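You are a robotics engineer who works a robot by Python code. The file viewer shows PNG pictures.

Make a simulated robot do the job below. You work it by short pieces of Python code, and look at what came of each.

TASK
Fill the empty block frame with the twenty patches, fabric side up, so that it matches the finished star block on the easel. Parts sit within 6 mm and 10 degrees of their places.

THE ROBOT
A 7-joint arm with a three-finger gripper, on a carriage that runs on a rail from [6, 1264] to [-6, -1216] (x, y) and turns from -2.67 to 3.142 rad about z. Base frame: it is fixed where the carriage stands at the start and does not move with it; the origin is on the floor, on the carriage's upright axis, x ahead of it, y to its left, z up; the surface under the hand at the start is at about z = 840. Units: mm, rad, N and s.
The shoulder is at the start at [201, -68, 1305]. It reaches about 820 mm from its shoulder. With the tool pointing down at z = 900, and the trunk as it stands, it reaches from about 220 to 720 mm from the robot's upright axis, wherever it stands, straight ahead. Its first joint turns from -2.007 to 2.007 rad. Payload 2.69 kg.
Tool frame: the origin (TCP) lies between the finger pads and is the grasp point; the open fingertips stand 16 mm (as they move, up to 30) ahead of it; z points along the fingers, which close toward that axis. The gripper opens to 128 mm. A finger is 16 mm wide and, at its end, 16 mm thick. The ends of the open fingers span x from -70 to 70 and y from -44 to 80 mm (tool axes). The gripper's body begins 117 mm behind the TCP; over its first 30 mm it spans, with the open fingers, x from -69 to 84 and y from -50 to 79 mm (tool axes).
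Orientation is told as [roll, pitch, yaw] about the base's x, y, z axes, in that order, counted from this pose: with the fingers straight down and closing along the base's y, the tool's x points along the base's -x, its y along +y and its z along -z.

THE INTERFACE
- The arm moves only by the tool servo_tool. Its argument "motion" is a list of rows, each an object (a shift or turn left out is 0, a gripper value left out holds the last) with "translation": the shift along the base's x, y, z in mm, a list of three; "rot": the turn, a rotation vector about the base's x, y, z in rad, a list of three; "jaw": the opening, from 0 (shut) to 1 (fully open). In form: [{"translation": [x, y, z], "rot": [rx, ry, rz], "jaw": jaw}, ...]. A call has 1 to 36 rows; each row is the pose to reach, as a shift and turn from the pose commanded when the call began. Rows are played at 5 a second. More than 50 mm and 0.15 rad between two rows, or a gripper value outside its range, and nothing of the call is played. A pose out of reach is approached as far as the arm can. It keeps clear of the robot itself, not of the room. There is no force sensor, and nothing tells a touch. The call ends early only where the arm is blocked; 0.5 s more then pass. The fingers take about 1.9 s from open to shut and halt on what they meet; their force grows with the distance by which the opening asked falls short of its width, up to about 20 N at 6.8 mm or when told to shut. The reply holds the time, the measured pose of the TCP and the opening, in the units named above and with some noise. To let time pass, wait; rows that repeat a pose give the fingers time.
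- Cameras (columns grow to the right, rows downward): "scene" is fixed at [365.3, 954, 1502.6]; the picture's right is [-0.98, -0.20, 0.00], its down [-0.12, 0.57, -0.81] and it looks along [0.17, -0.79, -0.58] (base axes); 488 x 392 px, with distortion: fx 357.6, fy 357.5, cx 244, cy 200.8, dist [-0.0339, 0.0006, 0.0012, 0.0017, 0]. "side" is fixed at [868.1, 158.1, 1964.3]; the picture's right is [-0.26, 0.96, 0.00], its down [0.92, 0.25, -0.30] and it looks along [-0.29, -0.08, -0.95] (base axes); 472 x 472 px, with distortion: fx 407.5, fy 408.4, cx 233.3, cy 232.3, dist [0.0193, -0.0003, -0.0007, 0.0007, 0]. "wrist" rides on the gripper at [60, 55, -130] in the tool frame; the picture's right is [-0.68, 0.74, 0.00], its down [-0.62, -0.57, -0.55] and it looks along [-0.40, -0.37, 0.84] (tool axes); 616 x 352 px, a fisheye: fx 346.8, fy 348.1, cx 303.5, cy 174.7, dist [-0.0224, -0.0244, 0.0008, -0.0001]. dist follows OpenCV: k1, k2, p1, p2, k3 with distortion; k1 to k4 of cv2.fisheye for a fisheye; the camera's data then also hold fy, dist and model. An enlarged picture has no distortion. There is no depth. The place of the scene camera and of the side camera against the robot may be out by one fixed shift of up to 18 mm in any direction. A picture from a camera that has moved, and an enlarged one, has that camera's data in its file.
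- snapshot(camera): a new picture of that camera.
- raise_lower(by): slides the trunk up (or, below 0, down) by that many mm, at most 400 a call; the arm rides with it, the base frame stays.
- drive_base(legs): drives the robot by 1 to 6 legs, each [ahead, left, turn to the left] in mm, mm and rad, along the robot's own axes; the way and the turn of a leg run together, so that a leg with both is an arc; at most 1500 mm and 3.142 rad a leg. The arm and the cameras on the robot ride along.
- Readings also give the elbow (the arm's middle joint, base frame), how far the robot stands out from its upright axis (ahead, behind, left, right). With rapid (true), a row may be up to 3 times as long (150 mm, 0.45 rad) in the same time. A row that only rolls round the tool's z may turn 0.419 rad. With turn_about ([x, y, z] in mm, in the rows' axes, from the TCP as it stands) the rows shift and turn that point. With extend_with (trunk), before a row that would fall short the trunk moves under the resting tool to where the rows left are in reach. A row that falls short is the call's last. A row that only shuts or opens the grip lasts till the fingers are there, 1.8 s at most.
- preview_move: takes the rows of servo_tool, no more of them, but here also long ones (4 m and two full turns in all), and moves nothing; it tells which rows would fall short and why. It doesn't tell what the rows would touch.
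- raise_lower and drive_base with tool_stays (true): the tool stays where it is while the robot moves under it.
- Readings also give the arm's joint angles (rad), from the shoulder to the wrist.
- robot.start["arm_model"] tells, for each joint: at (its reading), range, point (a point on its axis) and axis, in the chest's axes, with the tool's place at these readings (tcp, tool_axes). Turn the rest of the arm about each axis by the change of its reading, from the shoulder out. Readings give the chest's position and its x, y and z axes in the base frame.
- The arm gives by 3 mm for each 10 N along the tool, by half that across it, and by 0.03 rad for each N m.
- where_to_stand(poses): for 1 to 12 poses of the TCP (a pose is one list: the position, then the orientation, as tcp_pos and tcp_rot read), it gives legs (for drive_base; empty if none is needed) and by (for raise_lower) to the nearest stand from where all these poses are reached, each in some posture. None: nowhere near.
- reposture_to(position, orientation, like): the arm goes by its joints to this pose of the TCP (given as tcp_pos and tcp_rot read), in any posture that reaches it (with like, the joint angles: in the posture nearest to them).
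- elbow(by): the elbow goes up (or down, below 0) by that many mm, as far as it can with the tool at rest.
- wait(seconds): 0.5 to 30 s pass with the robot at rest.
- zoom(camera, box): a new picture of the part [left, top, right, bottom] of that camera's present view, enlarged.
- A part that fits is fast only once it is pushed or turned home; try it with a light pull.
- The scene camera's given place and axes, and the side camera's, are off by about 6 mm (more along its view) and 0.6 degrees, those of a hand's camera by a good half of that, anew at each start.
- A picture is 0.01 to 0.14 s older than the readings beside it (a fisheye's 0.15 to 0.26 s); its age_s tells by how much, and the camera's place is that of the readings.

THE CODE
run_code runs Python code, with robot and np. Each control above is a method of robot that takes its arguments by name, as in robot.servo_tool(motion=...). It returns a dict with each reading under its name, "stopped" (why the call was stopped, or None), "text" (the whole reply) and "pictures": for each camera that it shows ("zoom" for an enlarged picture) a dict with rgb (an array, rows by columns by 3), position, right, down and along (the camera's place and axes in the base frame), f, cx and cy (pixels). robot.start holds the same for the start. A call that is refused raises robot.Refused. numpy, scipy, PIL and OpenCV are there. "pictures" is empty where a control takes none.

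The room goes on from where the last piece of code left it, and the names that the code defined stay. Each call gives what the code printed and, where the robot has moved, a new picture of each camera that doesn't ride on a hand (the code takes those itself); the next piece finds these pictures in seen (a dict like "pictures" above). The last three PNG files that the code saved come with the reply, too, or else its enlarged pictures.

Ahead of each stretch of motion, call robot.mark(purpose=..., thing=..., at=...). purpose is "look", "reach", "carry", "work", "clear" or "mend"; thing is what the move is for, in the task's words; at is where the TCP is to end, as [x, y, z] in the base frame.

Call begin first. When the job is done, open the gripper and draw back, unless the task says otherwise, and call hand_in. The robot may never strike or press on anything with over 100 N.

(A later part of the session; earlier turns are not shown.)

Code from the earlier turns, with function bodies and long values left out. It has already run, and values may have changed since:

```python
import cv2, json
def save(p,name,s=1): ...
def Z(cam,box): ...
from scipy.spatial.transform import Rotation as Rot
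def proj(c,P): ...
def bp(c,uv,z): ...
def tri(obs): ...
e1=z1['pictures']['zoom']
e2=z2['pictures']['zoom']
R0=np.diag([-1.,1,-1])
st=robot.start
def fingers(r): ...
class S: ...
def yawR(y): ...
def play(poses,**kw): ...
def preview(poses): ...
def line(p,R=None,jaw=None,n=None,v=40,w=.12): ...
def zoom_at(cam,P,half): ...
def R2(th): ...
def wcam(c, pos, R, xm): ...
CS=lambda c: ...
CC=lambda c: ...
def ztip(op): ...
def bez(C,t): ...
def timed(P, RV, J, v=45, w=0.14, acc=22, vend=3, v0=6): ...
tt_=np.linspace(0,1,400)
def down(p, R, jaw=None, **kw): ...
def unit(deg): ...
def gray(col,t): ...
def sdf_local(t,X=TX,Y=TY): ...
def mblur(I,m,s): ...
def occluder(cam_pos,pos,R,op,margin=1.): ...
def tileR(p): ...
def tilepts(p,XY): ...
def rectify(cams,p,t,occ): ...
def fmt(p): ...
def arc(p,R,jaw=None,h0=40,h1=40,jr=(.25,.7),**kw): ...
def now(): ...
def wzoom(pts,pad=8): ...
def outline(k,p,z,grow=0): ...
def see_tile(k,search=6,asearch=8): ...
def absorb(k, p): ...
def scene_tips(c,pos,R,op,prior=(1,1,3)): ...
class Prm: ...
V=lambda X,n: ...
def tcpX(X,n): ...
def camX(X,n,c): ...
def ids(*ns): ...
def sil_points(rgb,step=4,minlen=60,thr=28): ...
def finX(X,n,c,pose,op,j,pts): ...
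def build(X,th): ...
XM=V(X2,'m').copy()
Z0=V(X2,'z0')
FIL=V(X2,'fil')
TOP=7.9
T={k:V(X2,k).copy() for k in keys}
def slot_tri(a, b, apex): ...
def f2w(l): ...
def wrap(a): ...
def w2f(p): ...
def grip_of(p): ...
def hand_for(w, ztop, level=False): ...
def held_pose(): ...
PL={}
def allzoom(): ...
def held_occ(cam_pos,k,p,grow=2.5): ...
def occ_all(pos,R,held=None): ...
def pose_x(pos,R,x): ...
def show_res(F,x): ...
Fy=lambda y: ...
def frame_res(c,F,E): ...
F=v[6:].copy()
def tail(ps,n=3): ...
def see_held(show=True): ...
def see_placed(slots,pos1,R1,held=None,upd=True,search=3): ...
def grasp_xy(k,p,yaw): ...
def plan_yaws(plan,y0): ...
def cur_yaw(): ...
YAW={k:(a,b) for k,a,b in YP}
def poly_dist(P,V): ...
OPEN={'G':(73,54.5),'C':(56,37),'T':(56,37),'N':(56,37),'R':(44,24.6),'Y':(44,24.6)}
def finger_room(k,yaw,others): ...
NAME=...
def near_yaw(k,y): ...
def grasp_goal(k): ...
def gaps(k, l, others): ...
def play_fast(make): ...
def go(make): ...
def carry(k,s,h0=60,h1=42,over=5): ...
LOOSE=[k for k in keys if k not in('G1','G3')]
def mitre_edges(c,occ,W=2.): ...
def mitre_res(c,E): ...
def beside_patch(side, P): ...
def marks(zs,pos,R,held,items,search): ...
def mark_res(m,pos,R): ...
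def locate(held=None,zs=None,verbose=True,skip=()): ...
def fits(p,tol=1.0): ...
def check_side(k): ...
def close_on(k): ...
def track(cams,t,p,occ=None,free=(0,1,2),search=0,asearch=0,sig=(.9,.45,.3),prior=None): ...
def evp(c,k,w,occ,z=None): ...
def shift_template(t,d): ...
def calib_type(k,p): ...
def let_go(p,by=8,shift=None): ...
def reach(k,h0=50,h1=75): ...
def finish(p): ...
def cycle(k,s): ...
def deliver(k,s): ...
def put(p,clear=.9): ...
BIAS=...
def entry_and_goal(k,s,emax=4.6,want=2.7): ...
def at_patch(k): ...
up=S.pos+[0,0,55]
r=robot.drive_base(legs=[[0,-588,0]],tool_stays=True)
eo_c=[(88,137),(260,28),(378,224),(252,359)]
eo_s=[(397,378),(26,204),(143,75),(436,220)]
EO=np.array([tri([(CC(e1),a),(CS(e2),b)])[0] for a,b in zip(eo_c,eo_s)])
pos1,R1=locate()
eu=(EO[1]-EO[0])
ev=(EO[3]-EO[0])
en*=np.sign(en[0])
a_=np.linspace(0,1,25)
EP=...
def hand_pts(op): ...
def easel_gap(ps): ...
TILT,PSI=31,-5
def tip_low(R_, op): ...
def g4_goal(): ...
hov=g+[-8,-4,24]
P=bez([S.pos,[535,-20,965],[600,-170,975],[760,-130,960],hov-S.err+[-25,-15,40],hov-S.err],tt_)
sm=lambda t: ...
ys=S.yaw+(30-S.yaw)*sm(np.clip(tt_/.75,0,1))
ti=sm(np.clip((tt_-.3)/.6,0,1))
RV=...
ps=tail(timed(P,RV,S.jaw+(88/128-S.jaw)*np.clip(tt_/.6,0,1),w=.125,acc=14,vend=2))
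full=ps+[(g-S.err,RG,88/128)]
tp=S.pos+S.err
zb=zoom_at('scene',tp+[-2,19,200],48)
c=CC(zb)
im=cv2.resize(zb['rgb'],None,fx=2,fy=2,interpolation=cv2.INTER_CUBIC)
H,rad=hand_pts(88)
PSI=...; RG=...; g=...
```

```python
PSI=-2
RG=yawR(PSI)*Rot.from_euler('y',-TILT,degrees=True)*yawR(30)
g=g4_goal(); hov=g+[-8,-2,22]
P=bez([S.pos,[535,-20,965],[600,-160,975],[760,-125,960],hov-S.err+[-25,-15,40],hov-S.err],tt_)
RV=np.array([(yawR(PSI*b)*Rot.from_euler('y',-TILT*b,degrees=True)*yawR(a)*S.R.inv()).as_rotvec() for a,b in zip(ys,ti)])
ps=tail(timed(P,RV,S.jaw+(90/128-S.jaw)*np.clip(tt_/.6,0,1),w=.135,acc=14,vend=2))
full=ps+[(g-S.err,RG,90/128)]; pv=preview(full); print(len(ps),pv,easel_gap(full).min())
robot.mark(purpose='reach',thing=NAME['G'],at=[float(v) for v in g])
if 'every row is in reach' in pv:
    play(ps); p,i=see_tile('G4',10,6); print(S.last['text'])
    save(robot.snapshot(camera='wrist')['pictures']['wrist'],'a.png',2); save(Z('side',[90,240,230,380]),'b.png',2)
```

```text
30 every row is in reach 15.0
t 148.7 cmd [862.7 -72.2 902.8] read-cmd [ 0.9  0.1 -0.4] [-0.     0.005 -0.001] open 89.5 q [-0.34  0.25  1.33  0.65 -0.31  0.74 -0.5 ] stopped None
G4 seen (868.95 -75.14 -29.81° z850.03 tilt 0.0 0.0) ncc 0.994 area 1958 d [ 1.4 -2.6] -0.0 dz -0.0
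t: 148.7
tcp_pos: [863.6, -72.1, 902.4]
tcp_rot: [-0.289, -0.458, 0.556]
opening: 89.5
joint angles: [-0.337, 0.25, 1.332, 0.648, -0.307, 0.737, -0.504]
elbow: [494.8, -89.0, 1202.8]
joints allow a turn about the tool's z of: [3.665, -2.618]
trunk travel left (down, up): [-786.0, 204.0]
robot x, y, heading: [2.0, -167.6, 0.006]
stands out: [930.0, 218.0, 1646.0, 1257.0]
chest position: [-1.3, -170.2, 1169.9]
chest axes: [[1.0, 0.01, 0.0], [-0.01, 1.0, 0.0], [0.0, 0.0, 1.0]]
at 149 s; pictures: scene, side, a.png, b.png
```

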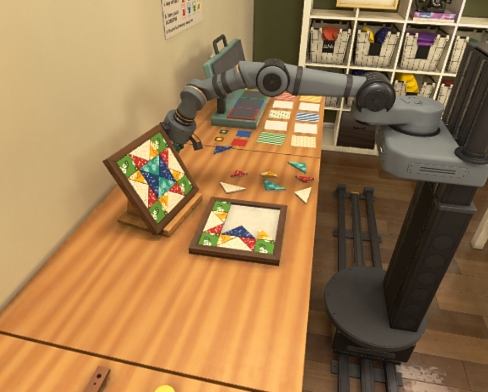

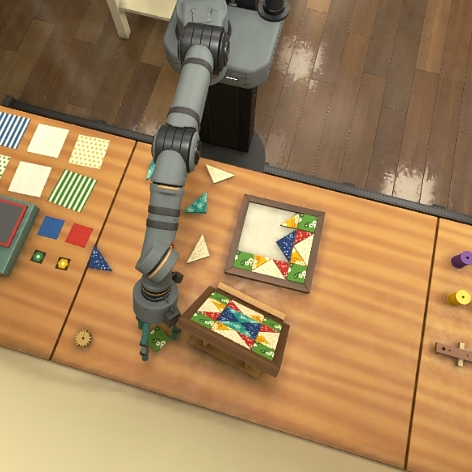

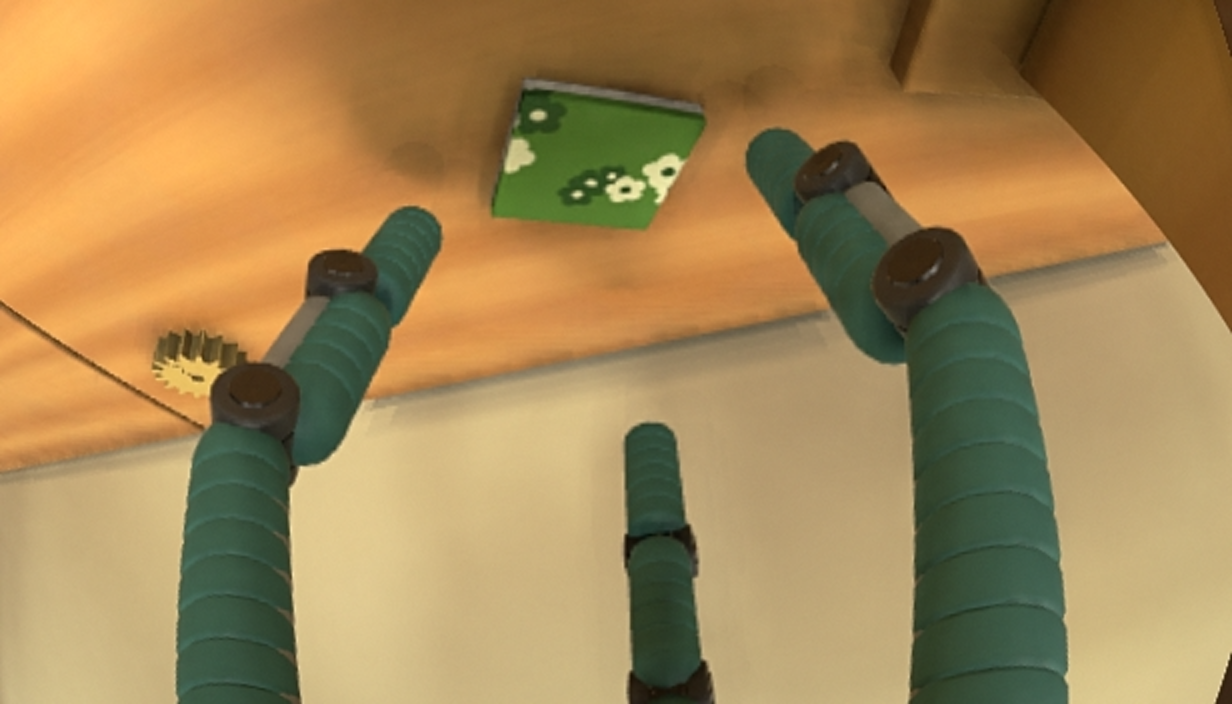

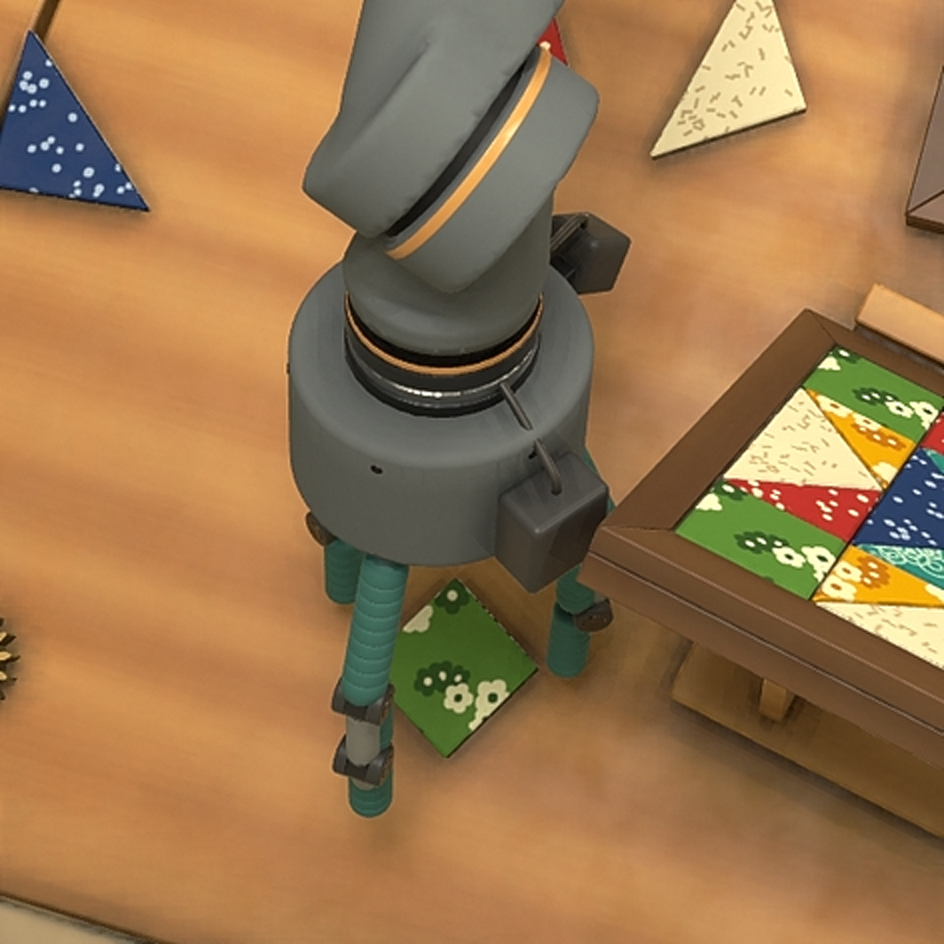

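```python
absorb('G4',p); g=g4_goal()
play(tail(down(g-S.err,RG,v=12,acc=6)))
p,i=see_tile('G4',6,6)
pos1,R1=now(); print('low tips over table',pos1[2]+tip_low(R1,S.last['opening'])[1]-(p[3]-TOP))
if np.linalg.norm(p[:2]-T['G4'][:2])<2.5 and abs(p[3]-Z0-TOP)<1.1:
    play([(S.pos,S.R,54.5/128)])
    p,i=see_tile('G4',10,32)
    pos1,R1=now(); c=wcam(S.z,pos1,R1,XM); p,i=track([c],'G',p,occ_all(pos1,R1),free=range(6)); print(fmt(p),i['ncc'])
    save(robot.snapshot(camera='wrist')['pictures']['wrist'],'a.png',2)
```

```text
t 150.3 cmd [872.1 -72.9 880.8] read-cmd [ 0.8 -1.8  0.5] [-0.     0.005 -0.001] open 89.5 q [-0.22  0.1   1.48  0.4  -0.35  0.85 -0.51] stopped None
G4 seen (867.84 -71.82 -29.73° z849.68 tilt 0.0 0.0) ncc 0.993 area 1958 d [0.3 0.7] 0.1 dz -0.36
low tips over table [ 1.445  1.473 41.87 ]
t 151.8 cmd [872.1 -72.9 880.8] read-cmd [-0.5  1.7  2.2] [-0.008  0.    -0.001] open 57.0 q [-0.23  0.12  1.47  0.43 -0.36  0.83 -0.5 ] stopped None
G4 seen (870.79 -75.11 -22.12° z847.43 tilt 0.0 0.0) ncc 0.989 area 1893 d [ 3.2 -2.6] 7.7 dz -2.61
(871.52 -75.26 -21.50° z846.85 tilt 0.7 -0.3) 0.993
at 152 s; pictures: scene, side, a.png
```

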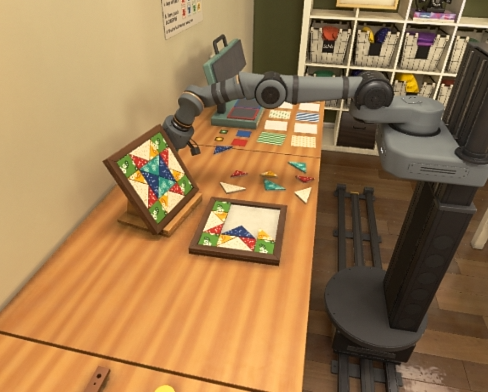

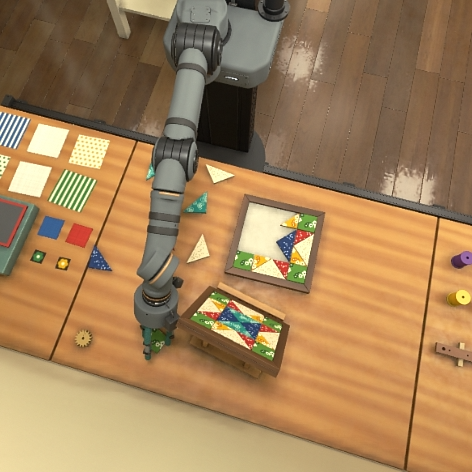

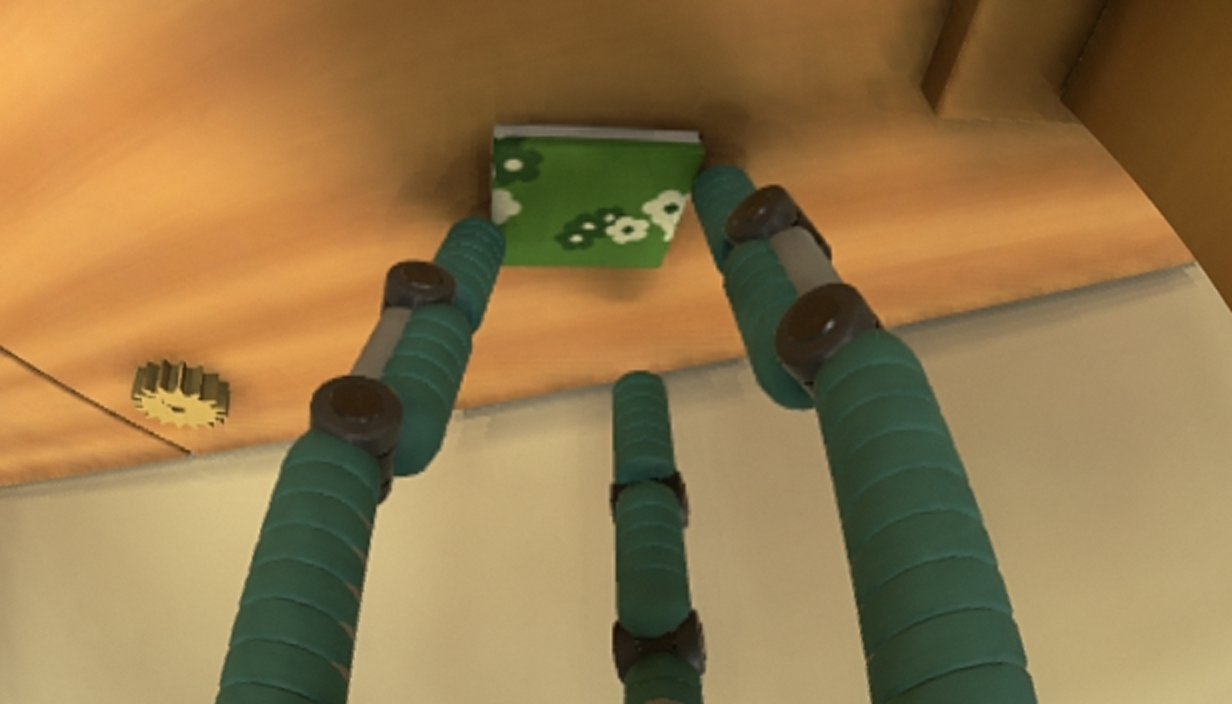

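```python
robot.mark(purpose='mend',thing=NAME['G'],at=[float(v) for v in S.pos+S.err-[0,0,1.7]])
T['G4']=np.r_[p[:2]+[-1.3,3.5],p[2]]
play([(S.pos,S.R,78/128),(S.pos,S.R,78/128)])
p,i=see_tile('G4',10,20)
pos1,R1=now(); print('low tips over table',pos1[2]+tip_low(R1,S.last['opening'])[1]-(p[3]-TOP))
C,lo=tip_low(R1,60); print('pinch middle from square',(pos1+C[:2].mean(0))[:2]-p[:2],'low at 60',pos1[2]+lo-(p[3]-TOP))
save(robot.snapshot(camera='wrist')['pictures']['wrist'],'a.png',2)
```

```text
t 152.7 cmd [872.1 -72.9 880.8] read-cmd [-0.4 -0.7 -1.1] [ 0.001  0.003 -0.003] open 78.4 q [-0.24  0.13  1.46  0.45 -0.34  0.82 -0.5 ] stopped None
G4 seen (871.64 -74.06 -21.43° z850.40 tilt 0.0 0.0) ncc 0.994 area 1958 d [ 1.4 -2.3] 0.1 dz 0.36
low tips over table [ 0.743  0.676 36.97 ]
pinch middle from square [-2.662  1.551] low at 60 [ 1.616  1.562 30.782]
at 153 s; pictures: scene, side, a.png
```

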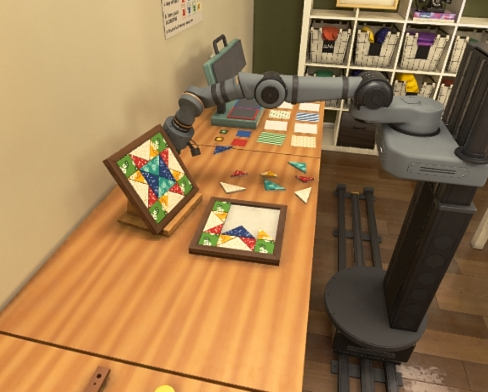

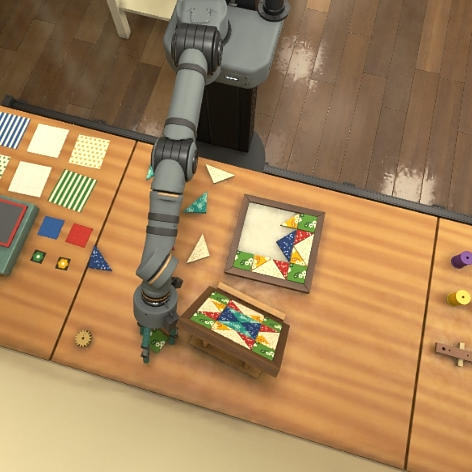

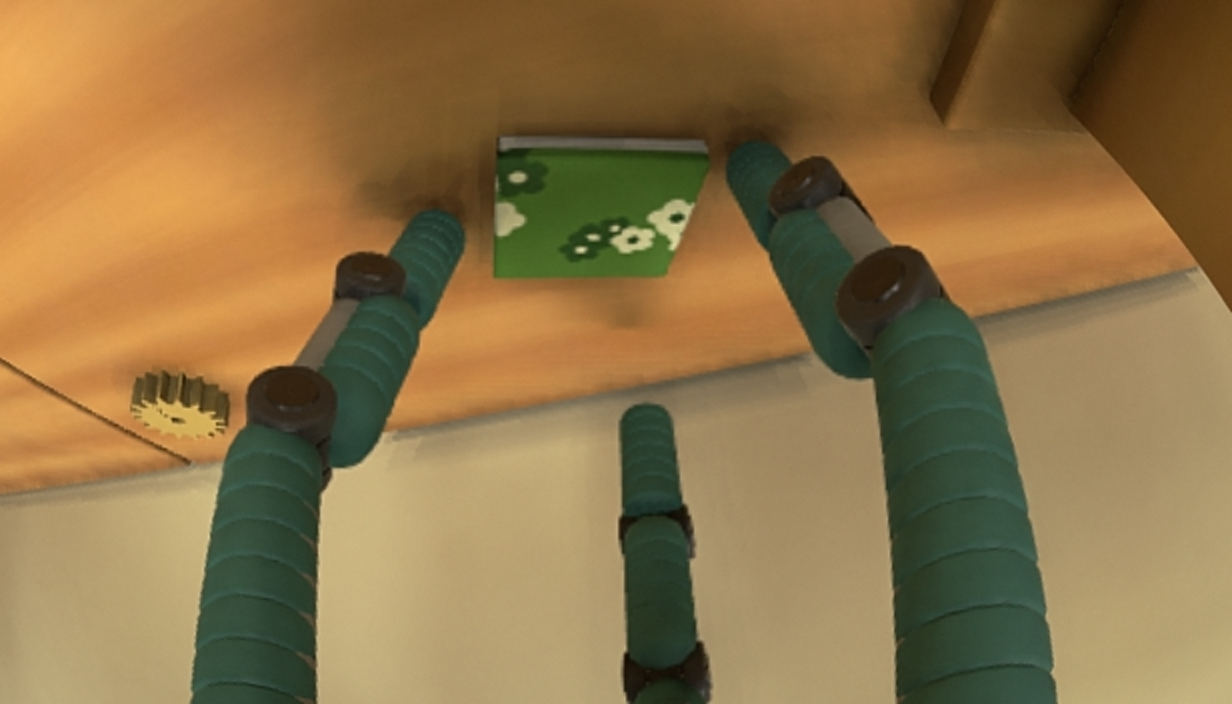

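```python
T['G4']=p[:3].copy()
a=S.pos+[1.2,-1.4,-1.8]
play([(a,S.R,70/128),(a,S.R,67/128),(a,S.R,57.5/128),(a,S.R,57.5/128)])
p,i=see_tile('G4',8,22)
pos1,R1=now(); c=wcam(S.z,pos1,R1,XM); p,i=track([c],'G',p,occ_all(pos1,R1),free=range(6)); print(fmt(p),i['ncc'])
print('low tips over table',pos1[2]+tip_low(R1,S.last['opening'])[1]-(p[3]-TOP))
save(Z('wrist',[200,40,400,160]),'a.png',1.6)
```

```text
t 154.3 cmd [873.3 -74.3 879. ] read-cmd [ 0.3 -0.1  0.1] [ 0.001  0.001 -0.001] open 63.2 q [-0.21  0.1   1.48  0.4  -0.34  0.84 -0.51] stopped None
G4 seen (872.36 -75.04 -21.45° z849.27 tilt 0.0 0.0) ncc 0.993 area 1957 d [ 0.7 -1. ] -0.0 dz -0.77
(872.16 -75.00 -21.59° z849.43 tilt -0.1 0.1) 0.993
low tips over table [ 0.556  0.475 31.048]
at 154 s; pictures: scene, side, a.png
```

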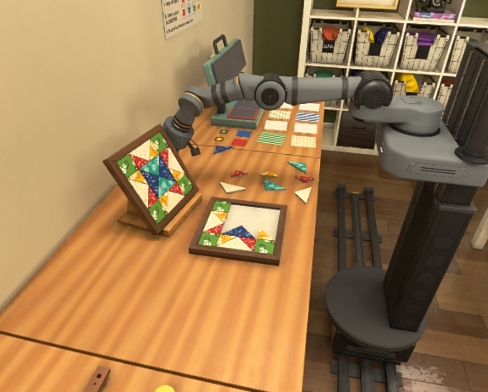

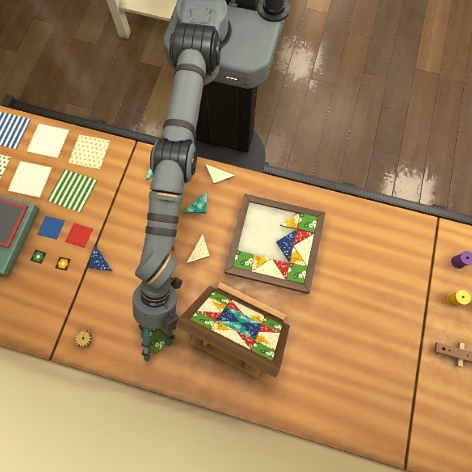

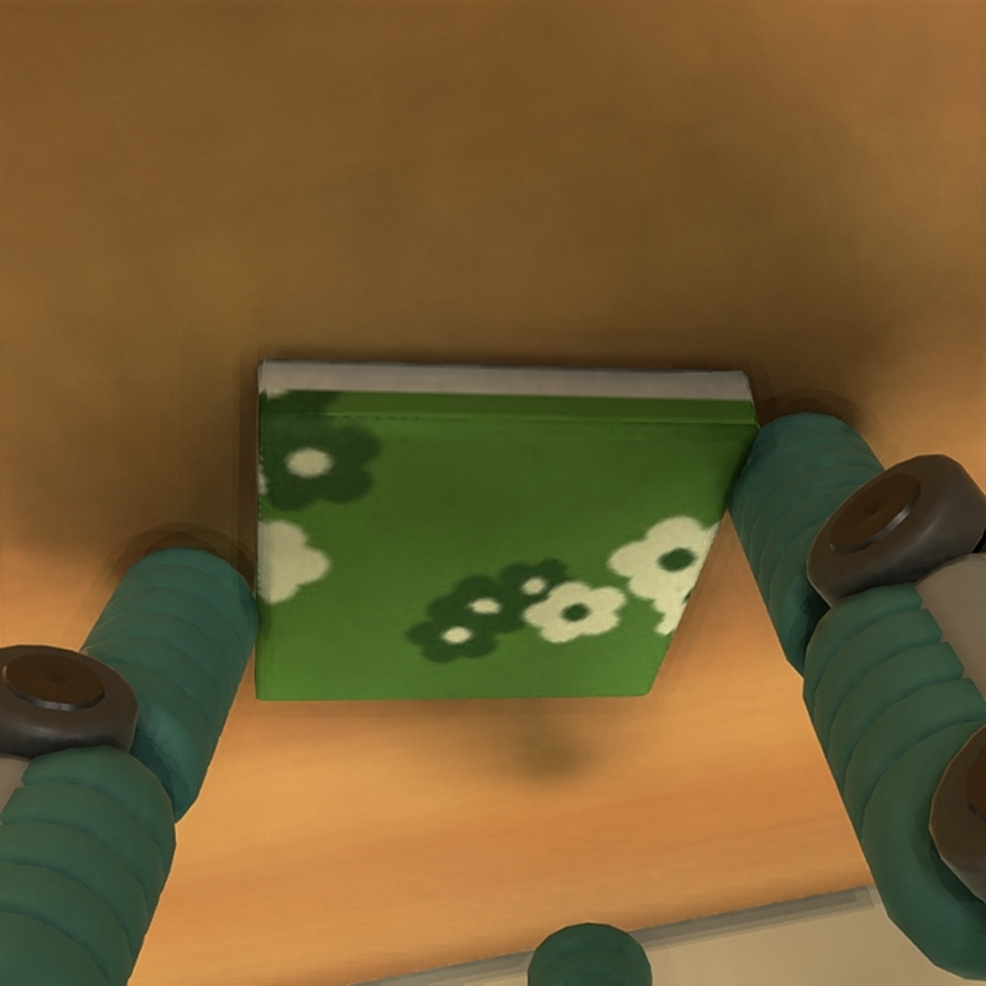

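```python
S.k='G4'; grip_of(p)
dst=np.array([700.,-125]); a=S.pos.copy(); b=a+np.r_[dst-p[:2],1.2]
P=bez([a,a+[-3,-3,12],a+[-45,-45,12],b+[25,0,12],b+[0,0,8],b],tt_)
ps=tail(timed(P,np.zeros((400,3)),np.full(400,S.jaw),v=32,acc=10,vend=2,v0=3),2)
pv=preview(ps); print(len(ps),pv,easel_gap(ps))
robot.mark(purpose='carry',thing=NAME['G'],at=[float(v) for v in b+S.err])
if 'every row is in reach' in pv:
    play(ps); T['G4']=np.r_[dst,p[2]]
    p,i=see_tile('G4',10,22); pos1,R1=now(); c=wcam(S.z,pos1,R1,XM); p,i=track([c],'G',p,occ_all(pos1,R1),free=range(6)); print(fmt(p),i['ncc'])
    save(Z('wrist',[200,40,400,160]),'a.png',1.2)
```

```text
12 every row is in reach [20. 28. 41. 56. 70. 78. 85. 89. 92. 93. 93. 93.]
t 157.2 cmd [ 701.1 -124.3  880.2] read-cmd [-0.8  0.4  0.2] [0.002 0.003 0.001] open 63.2 q [-1.08  1.3   1.06  1.44  0.64  0.16 -1.38] stopped None
G4 seen (700.13 -124.95 -21.32° z850.46 tilt 0.0 0.0) ncc 0.994 area 1956 d [0.1 0.1] 0.3 dz 0.43
(699.97 -124.92 -21.36° z850.59 tilt 0.0 0.1) 0.994
at 157 s; pictures: scene, side, a.png
```

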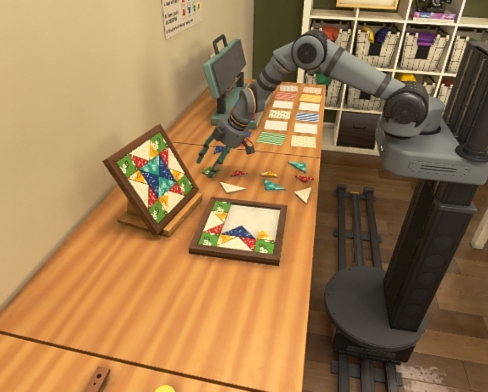

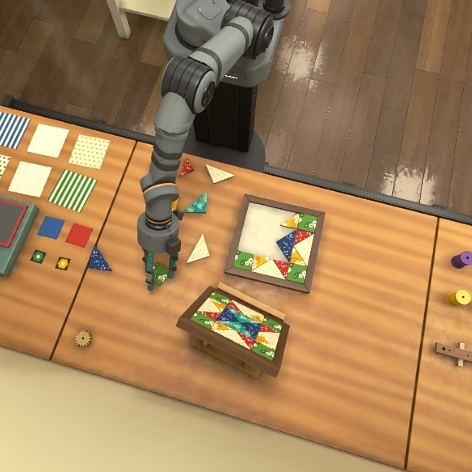

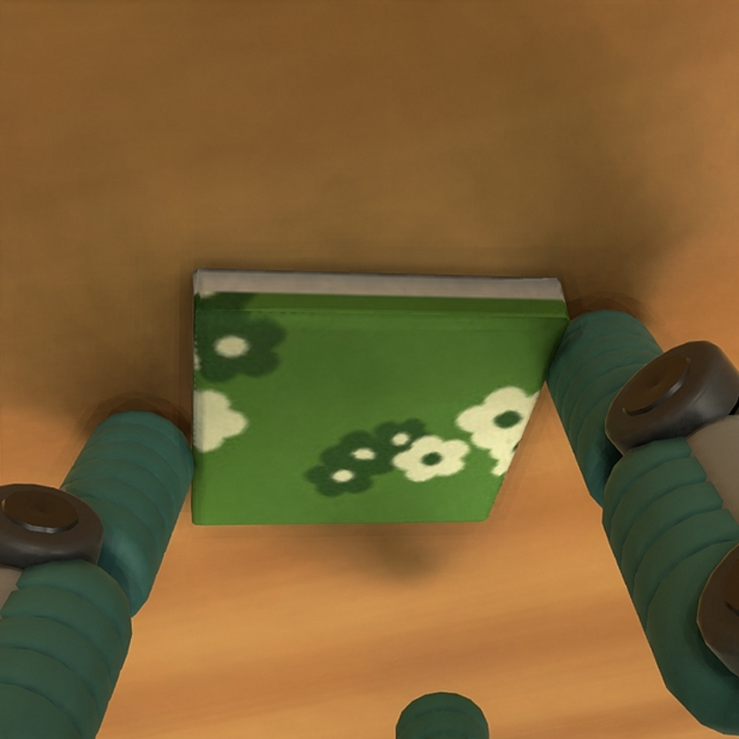

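```python
def grasp_xy(k,p,yaw):
    if k[0]=='G':
        a=min((90+yaw+120*j for j in range(3)),key=lambda a:abs((a-np.degrees(p[2])+45)%90-45)); return p[:2]+18.0*unit(a)
    return p[:2]+R2(p[2])@[21.25 if k[0] in 'CTN' else 15.05,0]
def near_yaw(k,y):
    per=30 if k[0]=='G' else 120; b=np.degrees(T[k][2])+90; return b+per*np.round((y-b)/per)
play([(S.pos,S.R,74/128)])
p,i=see_tile('G4',6,6); T['G4']=p[:3].copy()
th=np.degrees(p[2]); YAW['G4']=(th+30,np.degrees(F[2])+30)
PLAN2=[('C1','C_bottom',-170),('C2','C_right',-170),('R2','R_bottom',-170),('R1','R_right',-170),('Y1','Y_right',-170),('T1','T_top',-170),('T2','T_bottom',-170),('N1','N_right',-170)]
c_,YP=plan_yaws(PLAN2,YAW['G4'][1]); YAW.update({k:(a,b) for k,a,b in YP}); print([(k,float(a),float(b)) for k,a,b in YP])
print({k:round(float(finger_room(k,YAW[k][0],LOOSE)),1) for k in LOOSE})
g,y=grasp_goal('G4'); R1_=yawR(y); rv=(R1_*S.R.inv()).as_rotvec()
loc=(R0@np.r_[fingers(45.)[:2].mean(0),28.3]); a=S.pos+S.R.apply(loc); b=g-S.err+R1_.apply(loc); z=np.array([0,0,1.])
Pm=bez([a,a+z*16,a+z*20,b+z*20,b+z*14,b],tt_); s_=bez([[0],[0],[0],[1],[1],[1]],tt_); RV=s_*rv
P=Pm-(Rot.from_rotvec(RV)*S.R).apply(loc)
ps=tail(timed(P,RV,np.full(400,S.jaw),v=30,w=.11,acc=10,vend=2,v0=3)); pv=preview(ps); print(len(ps),pv)
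robot.mark(purpose='reach',thing=NAME['G'],at=[float(v) for v in g])
if 'every row is in reach' in pv:
    play(ps); S.yaw=y
    ok=at_patch('G4') and close_on('G4'); save(S.z,'a.png')
    if ok: print(deliver('G4','G_BR')); save(S.z,'b.png')
```

```text
t 158.0 cmd [ 701.1 -124.3  880.2] read-cmd [ 0.4 -1.2  0.3] [ 0.     0.004 -0.002] open 74.2 q [-1.08  1.3   1.06  1.44  0.63  0.17 -1.38] stopped None
G4 seen (699.40 -124.08 -21.26° z849.88 tilt 0.0 0.0) ncc 0.995 area 1958 d [-0.6  0.9] 0.3 dz -0.15
[('C1', 82.7, 91.4), ('C2', 48.5, 61.4), ('R2', 31.9, 46.4), ('R1', 59.1, 16.4), ('Y1', 121.0, -13.6), ('T1', 78.7, 31.4), ('T2', 28.8, -28.6), ('N1', -68.3, 61.4)]
{'T1': 44.7, 'R1': 8.0, 'C1': 34.6, 'Y1': 5.4, 'T2': 27.0, 'R2': 26.6, 'C2': 36.9, 'N1': 119.4, 'G4': 56.5}
13 every row is in reach
t 160.7 cmd [ 716.7 -130.8  872.5] read-cmd [ 1.  -1.4 -0.6] [-0.001  0.001 -0.004] open 74.2 q [-0.26  0.28  1.26  0.78 -0.36  1.29 -0.52] stopped None
G4 seen (699.16 -124.40 -21.29° z850.06 tilt 0.0 0.0) ncc 0.994 area 1958 d [-0.2 -0.3] -0.0 dz 0.03
   outline vs print [-0.03  0.09] -0.03 [6, 6, 6, 6] 0.09
t 161.8 cmd [ 716.7 -130.8  872.5] read-cmd [ 1.  -1.3 -0.5] [-0.001  0.001 -0.004] open 58.9 q [-0.26  0.28  1.26  0.78 -0.36  1.29 -0.52] stopped None
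G4 seen (699.91 -123.88 -21.38° z849.93 tilt 0.0 0.0) ncc 0.993 area 1958 d [0.5 0.2] -0.1 dz -0.11
grip [-15.33   8.84 -23.96] tips under top 5.59 OK
goal [-0.45 -0.45] {'wall2': 0.4, 'wall3': 0.4} entry [1.75 1.75] {'wall2': 2.6, 'wall3': 2.6}
t 164.7 cmd [473.6  92.4 899.1] read-cmd [ 0.6 -1.3 -0.7] [-0.003  0.002  0.001] open 58.9 q [-0.93  0.55  0.71  1.96 -0.14  0.55 -0.3 ] stopped None
locate [ 1.63  -2.817 -1.148  0.003 -0.     0.002] sd [0.05 0.06 0.06] 02:0.03(7) 12:0.00(36) 20:0.01(10) 31:0.02(12) 32:-0.03(15) mitre [-0.   0.1  0.1  0.1 -0.3 -0.3 -0.3]
   marks R1[0.22 0.1 ] C1[ 0.16 -0.26] Y1[-0.2   0.12] T2[-0.13 -0.07] G_TR[-0.03  0.  ] G_TL[-0.08 -0.06] G_BL[-0.14 -0.  ] C_left[-0.01  0.01] Y_top[-0.02 -0.  ] R_left[-0.    0.67] Y_left[-0.03 -0.05] Y_bottom[-0.2   0.04] N_left[-0.02 -0.01]
held G4 off slot 3.29 -1.23 0.33° top over wall 11.61 tilt [-0.1  0.4] ncc 0.994 1957 tips over wall [6.19 6.18 6.12] err [ 1.33 -2.26  0.22]
t 166.6 cmd [469.8  93.  893.9] read-cmd [ 1.7 -1.8 -0.8] [-0.002  0.003 -0.001] open 58.9 q [-0.94  0.56  0.72  1.97 -0.13  0.52 -0.28] stopped None
locate [ 0.391  0.337  0.693  0.001 -0.001  0.002] sd [0.05 0.06 0.06] 02:0.07(7) 12:0.00(36) 20:0.02(10) 31:-0.00(11) 32:-0.06(15) mitre [-0.   0.1  0.1  0.1 -0.2 -0.2 -0.2]
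   marks R1[ 0.23 -0.05] C1[ 0.16 -0.31] Y1[-0.18  0.06] T2[-0.05 -0.12] C2[-0.29 -0.13] G_TR[-0.01  0.05] G_TL[-0.18 -0.06] G_BL[-0.18 -0.01] C_left[-0.02  0.02] R_left[-0.03  0.69] Y_left[-0.14 -0.03] Y_bottom[-0.21  0.01] N_left[0.04 0.03]
held G4 off slot -0.08 -0.07 -0.15° top over wall 7.23 tilt [-0.1  0.4] ncc 0.994 1957 tips over wall [1.73 1.75 1.65] err [ 1.73 -1.92  0.91]
from goal 0.53 {'wall2': 0.7, 'wall3': 0.7}
t 167.2 cmd [469.8  93.  893.9] read-cmd [ 1.6 -1.8 -0.8] [-0.002  0.003 -0.001] open 66.9 q [-0.94  0.56  0.72  1.97 -0.13  0.52 -0.28] stopped None
   G_BR off slot -0.38 -0.06 0.16° ncc 0.994 1958 | free: dz 0.14 tilt [-0.3  0.2] 0.994
   gaps {'wall2': 0.4, 'wall3': 0.7}
True
at 167 s; pictures: scene, side, a.png, b.png
```

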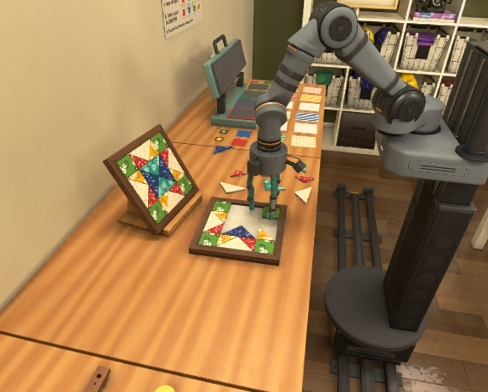

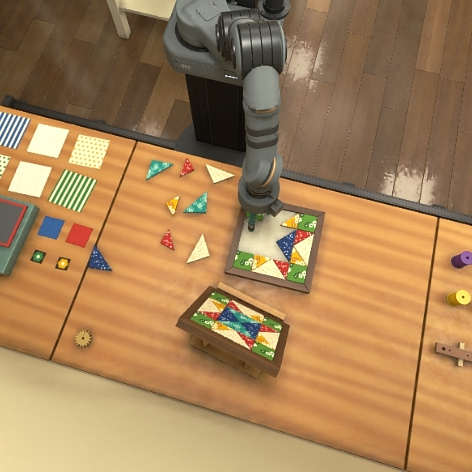

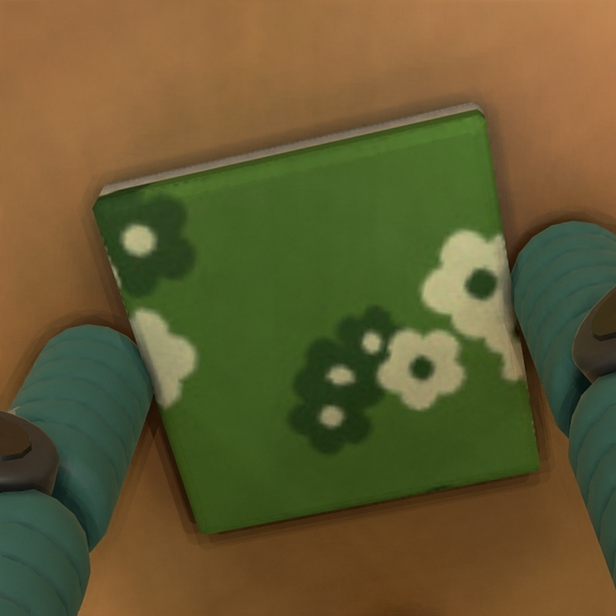

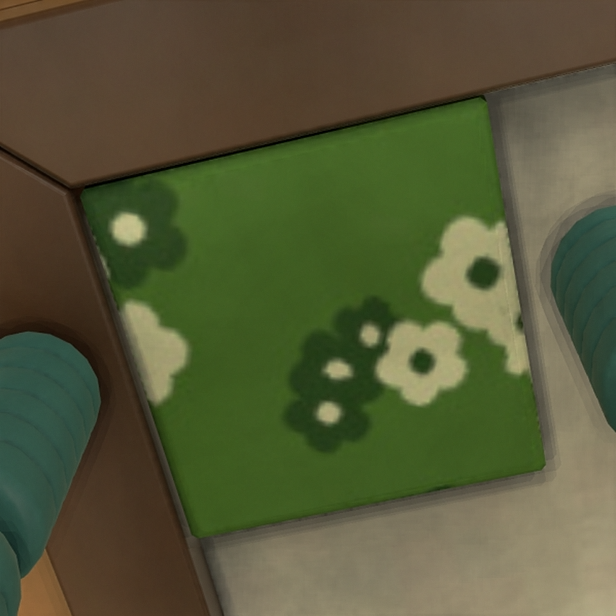

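```python
PL['R_left'][:2]+=[-.02,.68]; PL['Y_bottom'][:2]+=[-.2,.02]; PL['G_BL'][:2]+=[-.15,0]
OPEN['Y']=(42,24.6); OPEN['R']=(43,24.6)
def put(p,clear=None):
    k,s=S.k,S.slot; ent,goal=entry_and_goal(k,s); S.goal=goal; deep=p[3]-S.tips.min()
    clear=float(np.clip(6.6-deep,.1,.9)) if clear is None else clear
    zt=p[3]-(S.tips.min()-max(F[5],F[6]+TOP)-clear)
    he,hR=hand_for(f2w(ent),zt); hg,_=hand_for(f2w(goal),zt); dz=S.pos[2]-he[2]; z=np.array([0,0,1.])
    ps=[(he+z*dz*.62,hR,S.jaw),(he+z*dz*.22,hR,S.jaw),(he,hR,S.jaw)]
    if np.linalg.norm(hg-he)>.3: ps+=[(he+(hg-he)*f,hR,S.jaw) for f in (.35,.8,1)]
    play(tail(ps)); return see_held()
BIAS['C_bottom']=(-.5,-.1)
ok=cycle('C1','C_bottom'); print(ok); save(S.z,'a.png')
if ok:
    ok=cycle('C2','C_right'); print(ok); save(S.z,'b.png')
```

```text
===== C1 C_bottom
t 170.1 cmd [367.5 -47.5 873.4] read-cmd [ 1.3 -0.9 -0.5] [-0.001  0.004  0.001] open 55.7 q [-1.02  1.08  0.6   2.53 -0.09  0.03 -1.42] stopped None
C1 seen (348.18 -47.84 -7.29° z849.01 tilt 0.0 0.0) ncc 0.983 area 1726 d [ 0.1 -1.2] -0.0 dz -1.03
   outline vs print [ 0.06 -0.09] -0.07 [6, 6, 4] 0.05
t 171.3 cmd [367.5 -48.3 872.7] read-cmd [ 0.4 -1.1  0. ] [-0.001  0.004 -0.003] open 41.7 q [-1.02  1.09  0.6   2.53 -0.09  0.02 -1.42] stopped None
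C1 seen (347.97 -46.51 -7.27° z850.24 tilt 0.0 0.0) ncc 0.967 area 1477 d [-0.1  0.2] 0.0 dz 0.2
grip [ -0.13  21.34 -24.35] tips under top 5.65 OK
goal [-0.5 -0.1] {'wall2': 0.4, 'G_BL': 3.3, 'Y_bottom': 0.4, 'G_BR': 2.6} entry [ 0.5 -1.5] {'wall2': 1.4, 'Y_bottom': 0.7, 'G_BR': 1.2}
t 173.6 cmd [447.2 164.9 898.9] read-cmd [ 1.7 -1.4 -0.1] [-0.004 -0.    -0.005] open 41.7 q [-1.2   0.69  0.77  1.78 -0.18  0.69 -1.24] stopped None
locate [ 0.389 -0.483  0.482  0.001 -0.     0.002] sd [0.07 0.07 0.13] 02:0.02(13) 12:-0.00(8) 31:0.04(14) 32:-0.03(27) mitre [ 0.1  0.   0.  -0.2 -0.2 -0.2]
   marks C2[-0.25 -0.19] G_TR[-0.1  -0.02] G_TL[-0.2   0.02] C_top[-0.05 -0.05] C_left[-0.07  0.07] Y_top[-0.11 -0.04] Y_left[-0.1   0.07] N_left[0.02 0.13] G_BR[-0.04 -0.  ]
held C1 off slot 0.84 -2.13 -0.06° top over wall 13.56 tilt [-0.3 -0.1] ncc 0.97 1457 tips over wall [7.72 7.82 7.66] err [ 2.03 -1.25  2.4 ]
t 175.5 cmd [445.9 167.  892. ] read-cmd [ 1.1 -1.2  0.6] [-0.004 -0.    -0.006] open 41.7 q [-1.2   0.69  0.78  1.79 -0.18  0.66 -1.23] stopped None
locate [-0.299 -1.161 -0.77   0.     0.     0.002] sd [0.07 0.07 0.12] 02:0.06(11) 12:-0.01(8) 31:0.04(14) 32:-0.03(24) mitre [ 0.1  0.   0.  -0.1 -0.1 -0.1]
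   marks C2[-0.24 -0.19] G_TR[-0.09  0.02] G_TL[-0.17  0.01] C_top[-0.06 -0.04] C_left[-0.02  0.13] Y_top[-0.13 -0.04] Y_left[-0.08  0.07] N_left[-0.06  0.13] G_BR[-0.05  0.03]
held C1 off slot -0.84 -1.23 -0.05° top over wall 5.85 tilt [-0.3 -0.2] ncc 0.97 1457 tips over wall [ 0.08  0.17 -0.02] err [ 1.73 -2.41  1.63]
from goal 1.18 {'wall2': -0.0, 'Y_bottom': 1.4, 'G_BR': 1.5}
t 176.4 cmd [446.1 167.9 892. ] read-cmd [ 1.4 -1.4  0.4] [-0.005  0.001  0.   ] open 49.8 q [-1.2   0.68  0.78  1.79 -0.18  0.66 -1.24] stopped None
   Y_bottom off slot -0.37 -0.20 1.27° ncc 0.989 289 | free: dz 0.59 tilt [-0.1  0.5] 0.99
   G_BR off slot -0.39 -0.01 0.19° ncc 0.998 1958 | free: dz 0.09 tilt [ 0. -0.] 0.998
   C_bottom off slot -0.43 -0.31 -0.05° ncc 0.978 1618 | free: dz 0.16 tilt [-0. -0.] 0.978
   gaps {'wall2': 0.4, 'G_BL': 3.5, 'Y_bottom': 0.5, 'G_BR': 2.3}
True
===== C2 C_right
t 179.1 cmd [607.  -26.7 872.7] read-cmd [ 1.2 -0.2 -0.8] [ 0.002 -0.001 -0.001] open 56.0 q [-0.78  0.72  0.97  1.44 -0.22  0.86 -1.  ] stopped None
C2 seen (604.23 -51.40 78.46° z850.33 tilt 0.0 0.0) ncc 0.984 area 1849 d [ 0.3 -1.6] -0.0 dz 0.29
   outline vs print [0.08 0.18] -0.05 [6, 6, 6] 0.06
t 180.2 cmd [607.  -26.7 872.7] read-cmd [ 1.1 -0.2 -0.8] [ 0.002 -0.001 -0.001] open 41.2 q [-0.78  0.72  0.97  1.44 -0.22  0.86 -1.  ] stopped None
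C2 seen (603.43 -48.39 78.54° z850.12 tilt 0.0 0.0) ncc 0.976 area 1683 d [-0.5  1.5] 0.1 dz 0.09
grip [-18.6  -10.52 -23.92] tips under top 6.08 OK
goal [ 0.   -0.55] {'wall3': 0.3, 'G_TR': 3.2, 'G_BR': 2.9} entry [0.   1.85] {'wall3': 2.7, 'G_TR': 3.2, 'G_BR': 2.9}
t 182.3 cmd [528.2  91.5 899.1] read-cmd [ 1.7 -0.3 -0.5] [-0.005 -0.002 -0.001] open 41.2 q [-1.06  0.76  0.85  1.61 -0.22  0.8  -0.97] stopped None
locate [ 0.963 -0.092 -0.269  0.001  0.     0.002] sd [0.07 0.07 0.06] 02:0.06(6) 12:0.00(33) 22:-0.05(20) 30:0.29(2) 32:-0.10(4) mitre []
   marks Y1[-0.01 -0.05] T2[ 0.04 -0.19] R2[-0.32 -0.16] G_TR[-0.09  0.03] G_BL[-0.11 -0.03] C_left[-0.1  -0.01] R_left[-0.08 -0.03] Y_left[-0.12 -0.04] Y_bottom[-0.16  0.66] N_left[-0.08 -0.02] G_BR[-0.1  -0.03] C_bottom[-0.1 -0.1]
held C2 off slot 1.07 1.61 0.00° top over wall 12.64 tilt [-0.4 -0.2] ncc 0.971 1642 tips over wall [6.46 6.64 6.55] err [ 1.79 -0.82  1.06]
t 184.2 cmd [527.2  89.3 893.1] read-cmd [ 0.4 -0.6 -0.1] [-0.005 -0.002 -0.001] open 41.2 q [-1.06  0.76  0.86  1.62 -0.21  0.78 -0.96] stopped None
locate [-0.812 -0.193 -0.171  0.001  0.     0.002] sd [0.07 0.07 0.06] 02:0.06(7) 12:-0.00(32) 22:-0.04(20) 32:-0.05(4) mitre []
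   marks Y1[-0.01 -0.05] T2[ 0.07 -0.22] R2[-0.33 -0.14] G_TR[-0.09 -0.  ] G_BL[-0.11 -0.04] C_top[-0.05  0.02] C_left[-0.09 -0.02] R_left[-0.08 -0.04] Y_left[-0.13 -0.03] Y_bottom[-0.15  0.63] N_left[-0.07 -0.04] G_BR[-0.08 -0.07] C_bottom[-0.09 -0.13]
held C2 off slot -0.82 -0.73 0.01° top over wall 6.54 tilt [-0.4 -0.2] ncc 0.973 1642 tips over wall [0.33 0.51 0.41] err [ 0.98 -1.02  0.89]
from goal 0.84 {'wall3': 0.1, 'G_BR': 2.0}
t 185.1 cmd [527.9  89.5 893.1] read-cmd [ 0.2 -0.7 -0. ] [-0.005 -0.002 -0.001] open 48.6 q [-1.06  0.76  0.86  1.62 -0.21  0.78 -0.96] stopped None
   C_right off slot 0.78 -0.59 0.29° ncc 0.98 1832 | free: dz 0.13 tilt [0.1 0. ] 0.98
   gaps {'wall3': 0.0, 'G_TR': 2.5, 'G_BR': 3.6}
True
at 185 s; pictures: scene, side, a.png, b.png
```

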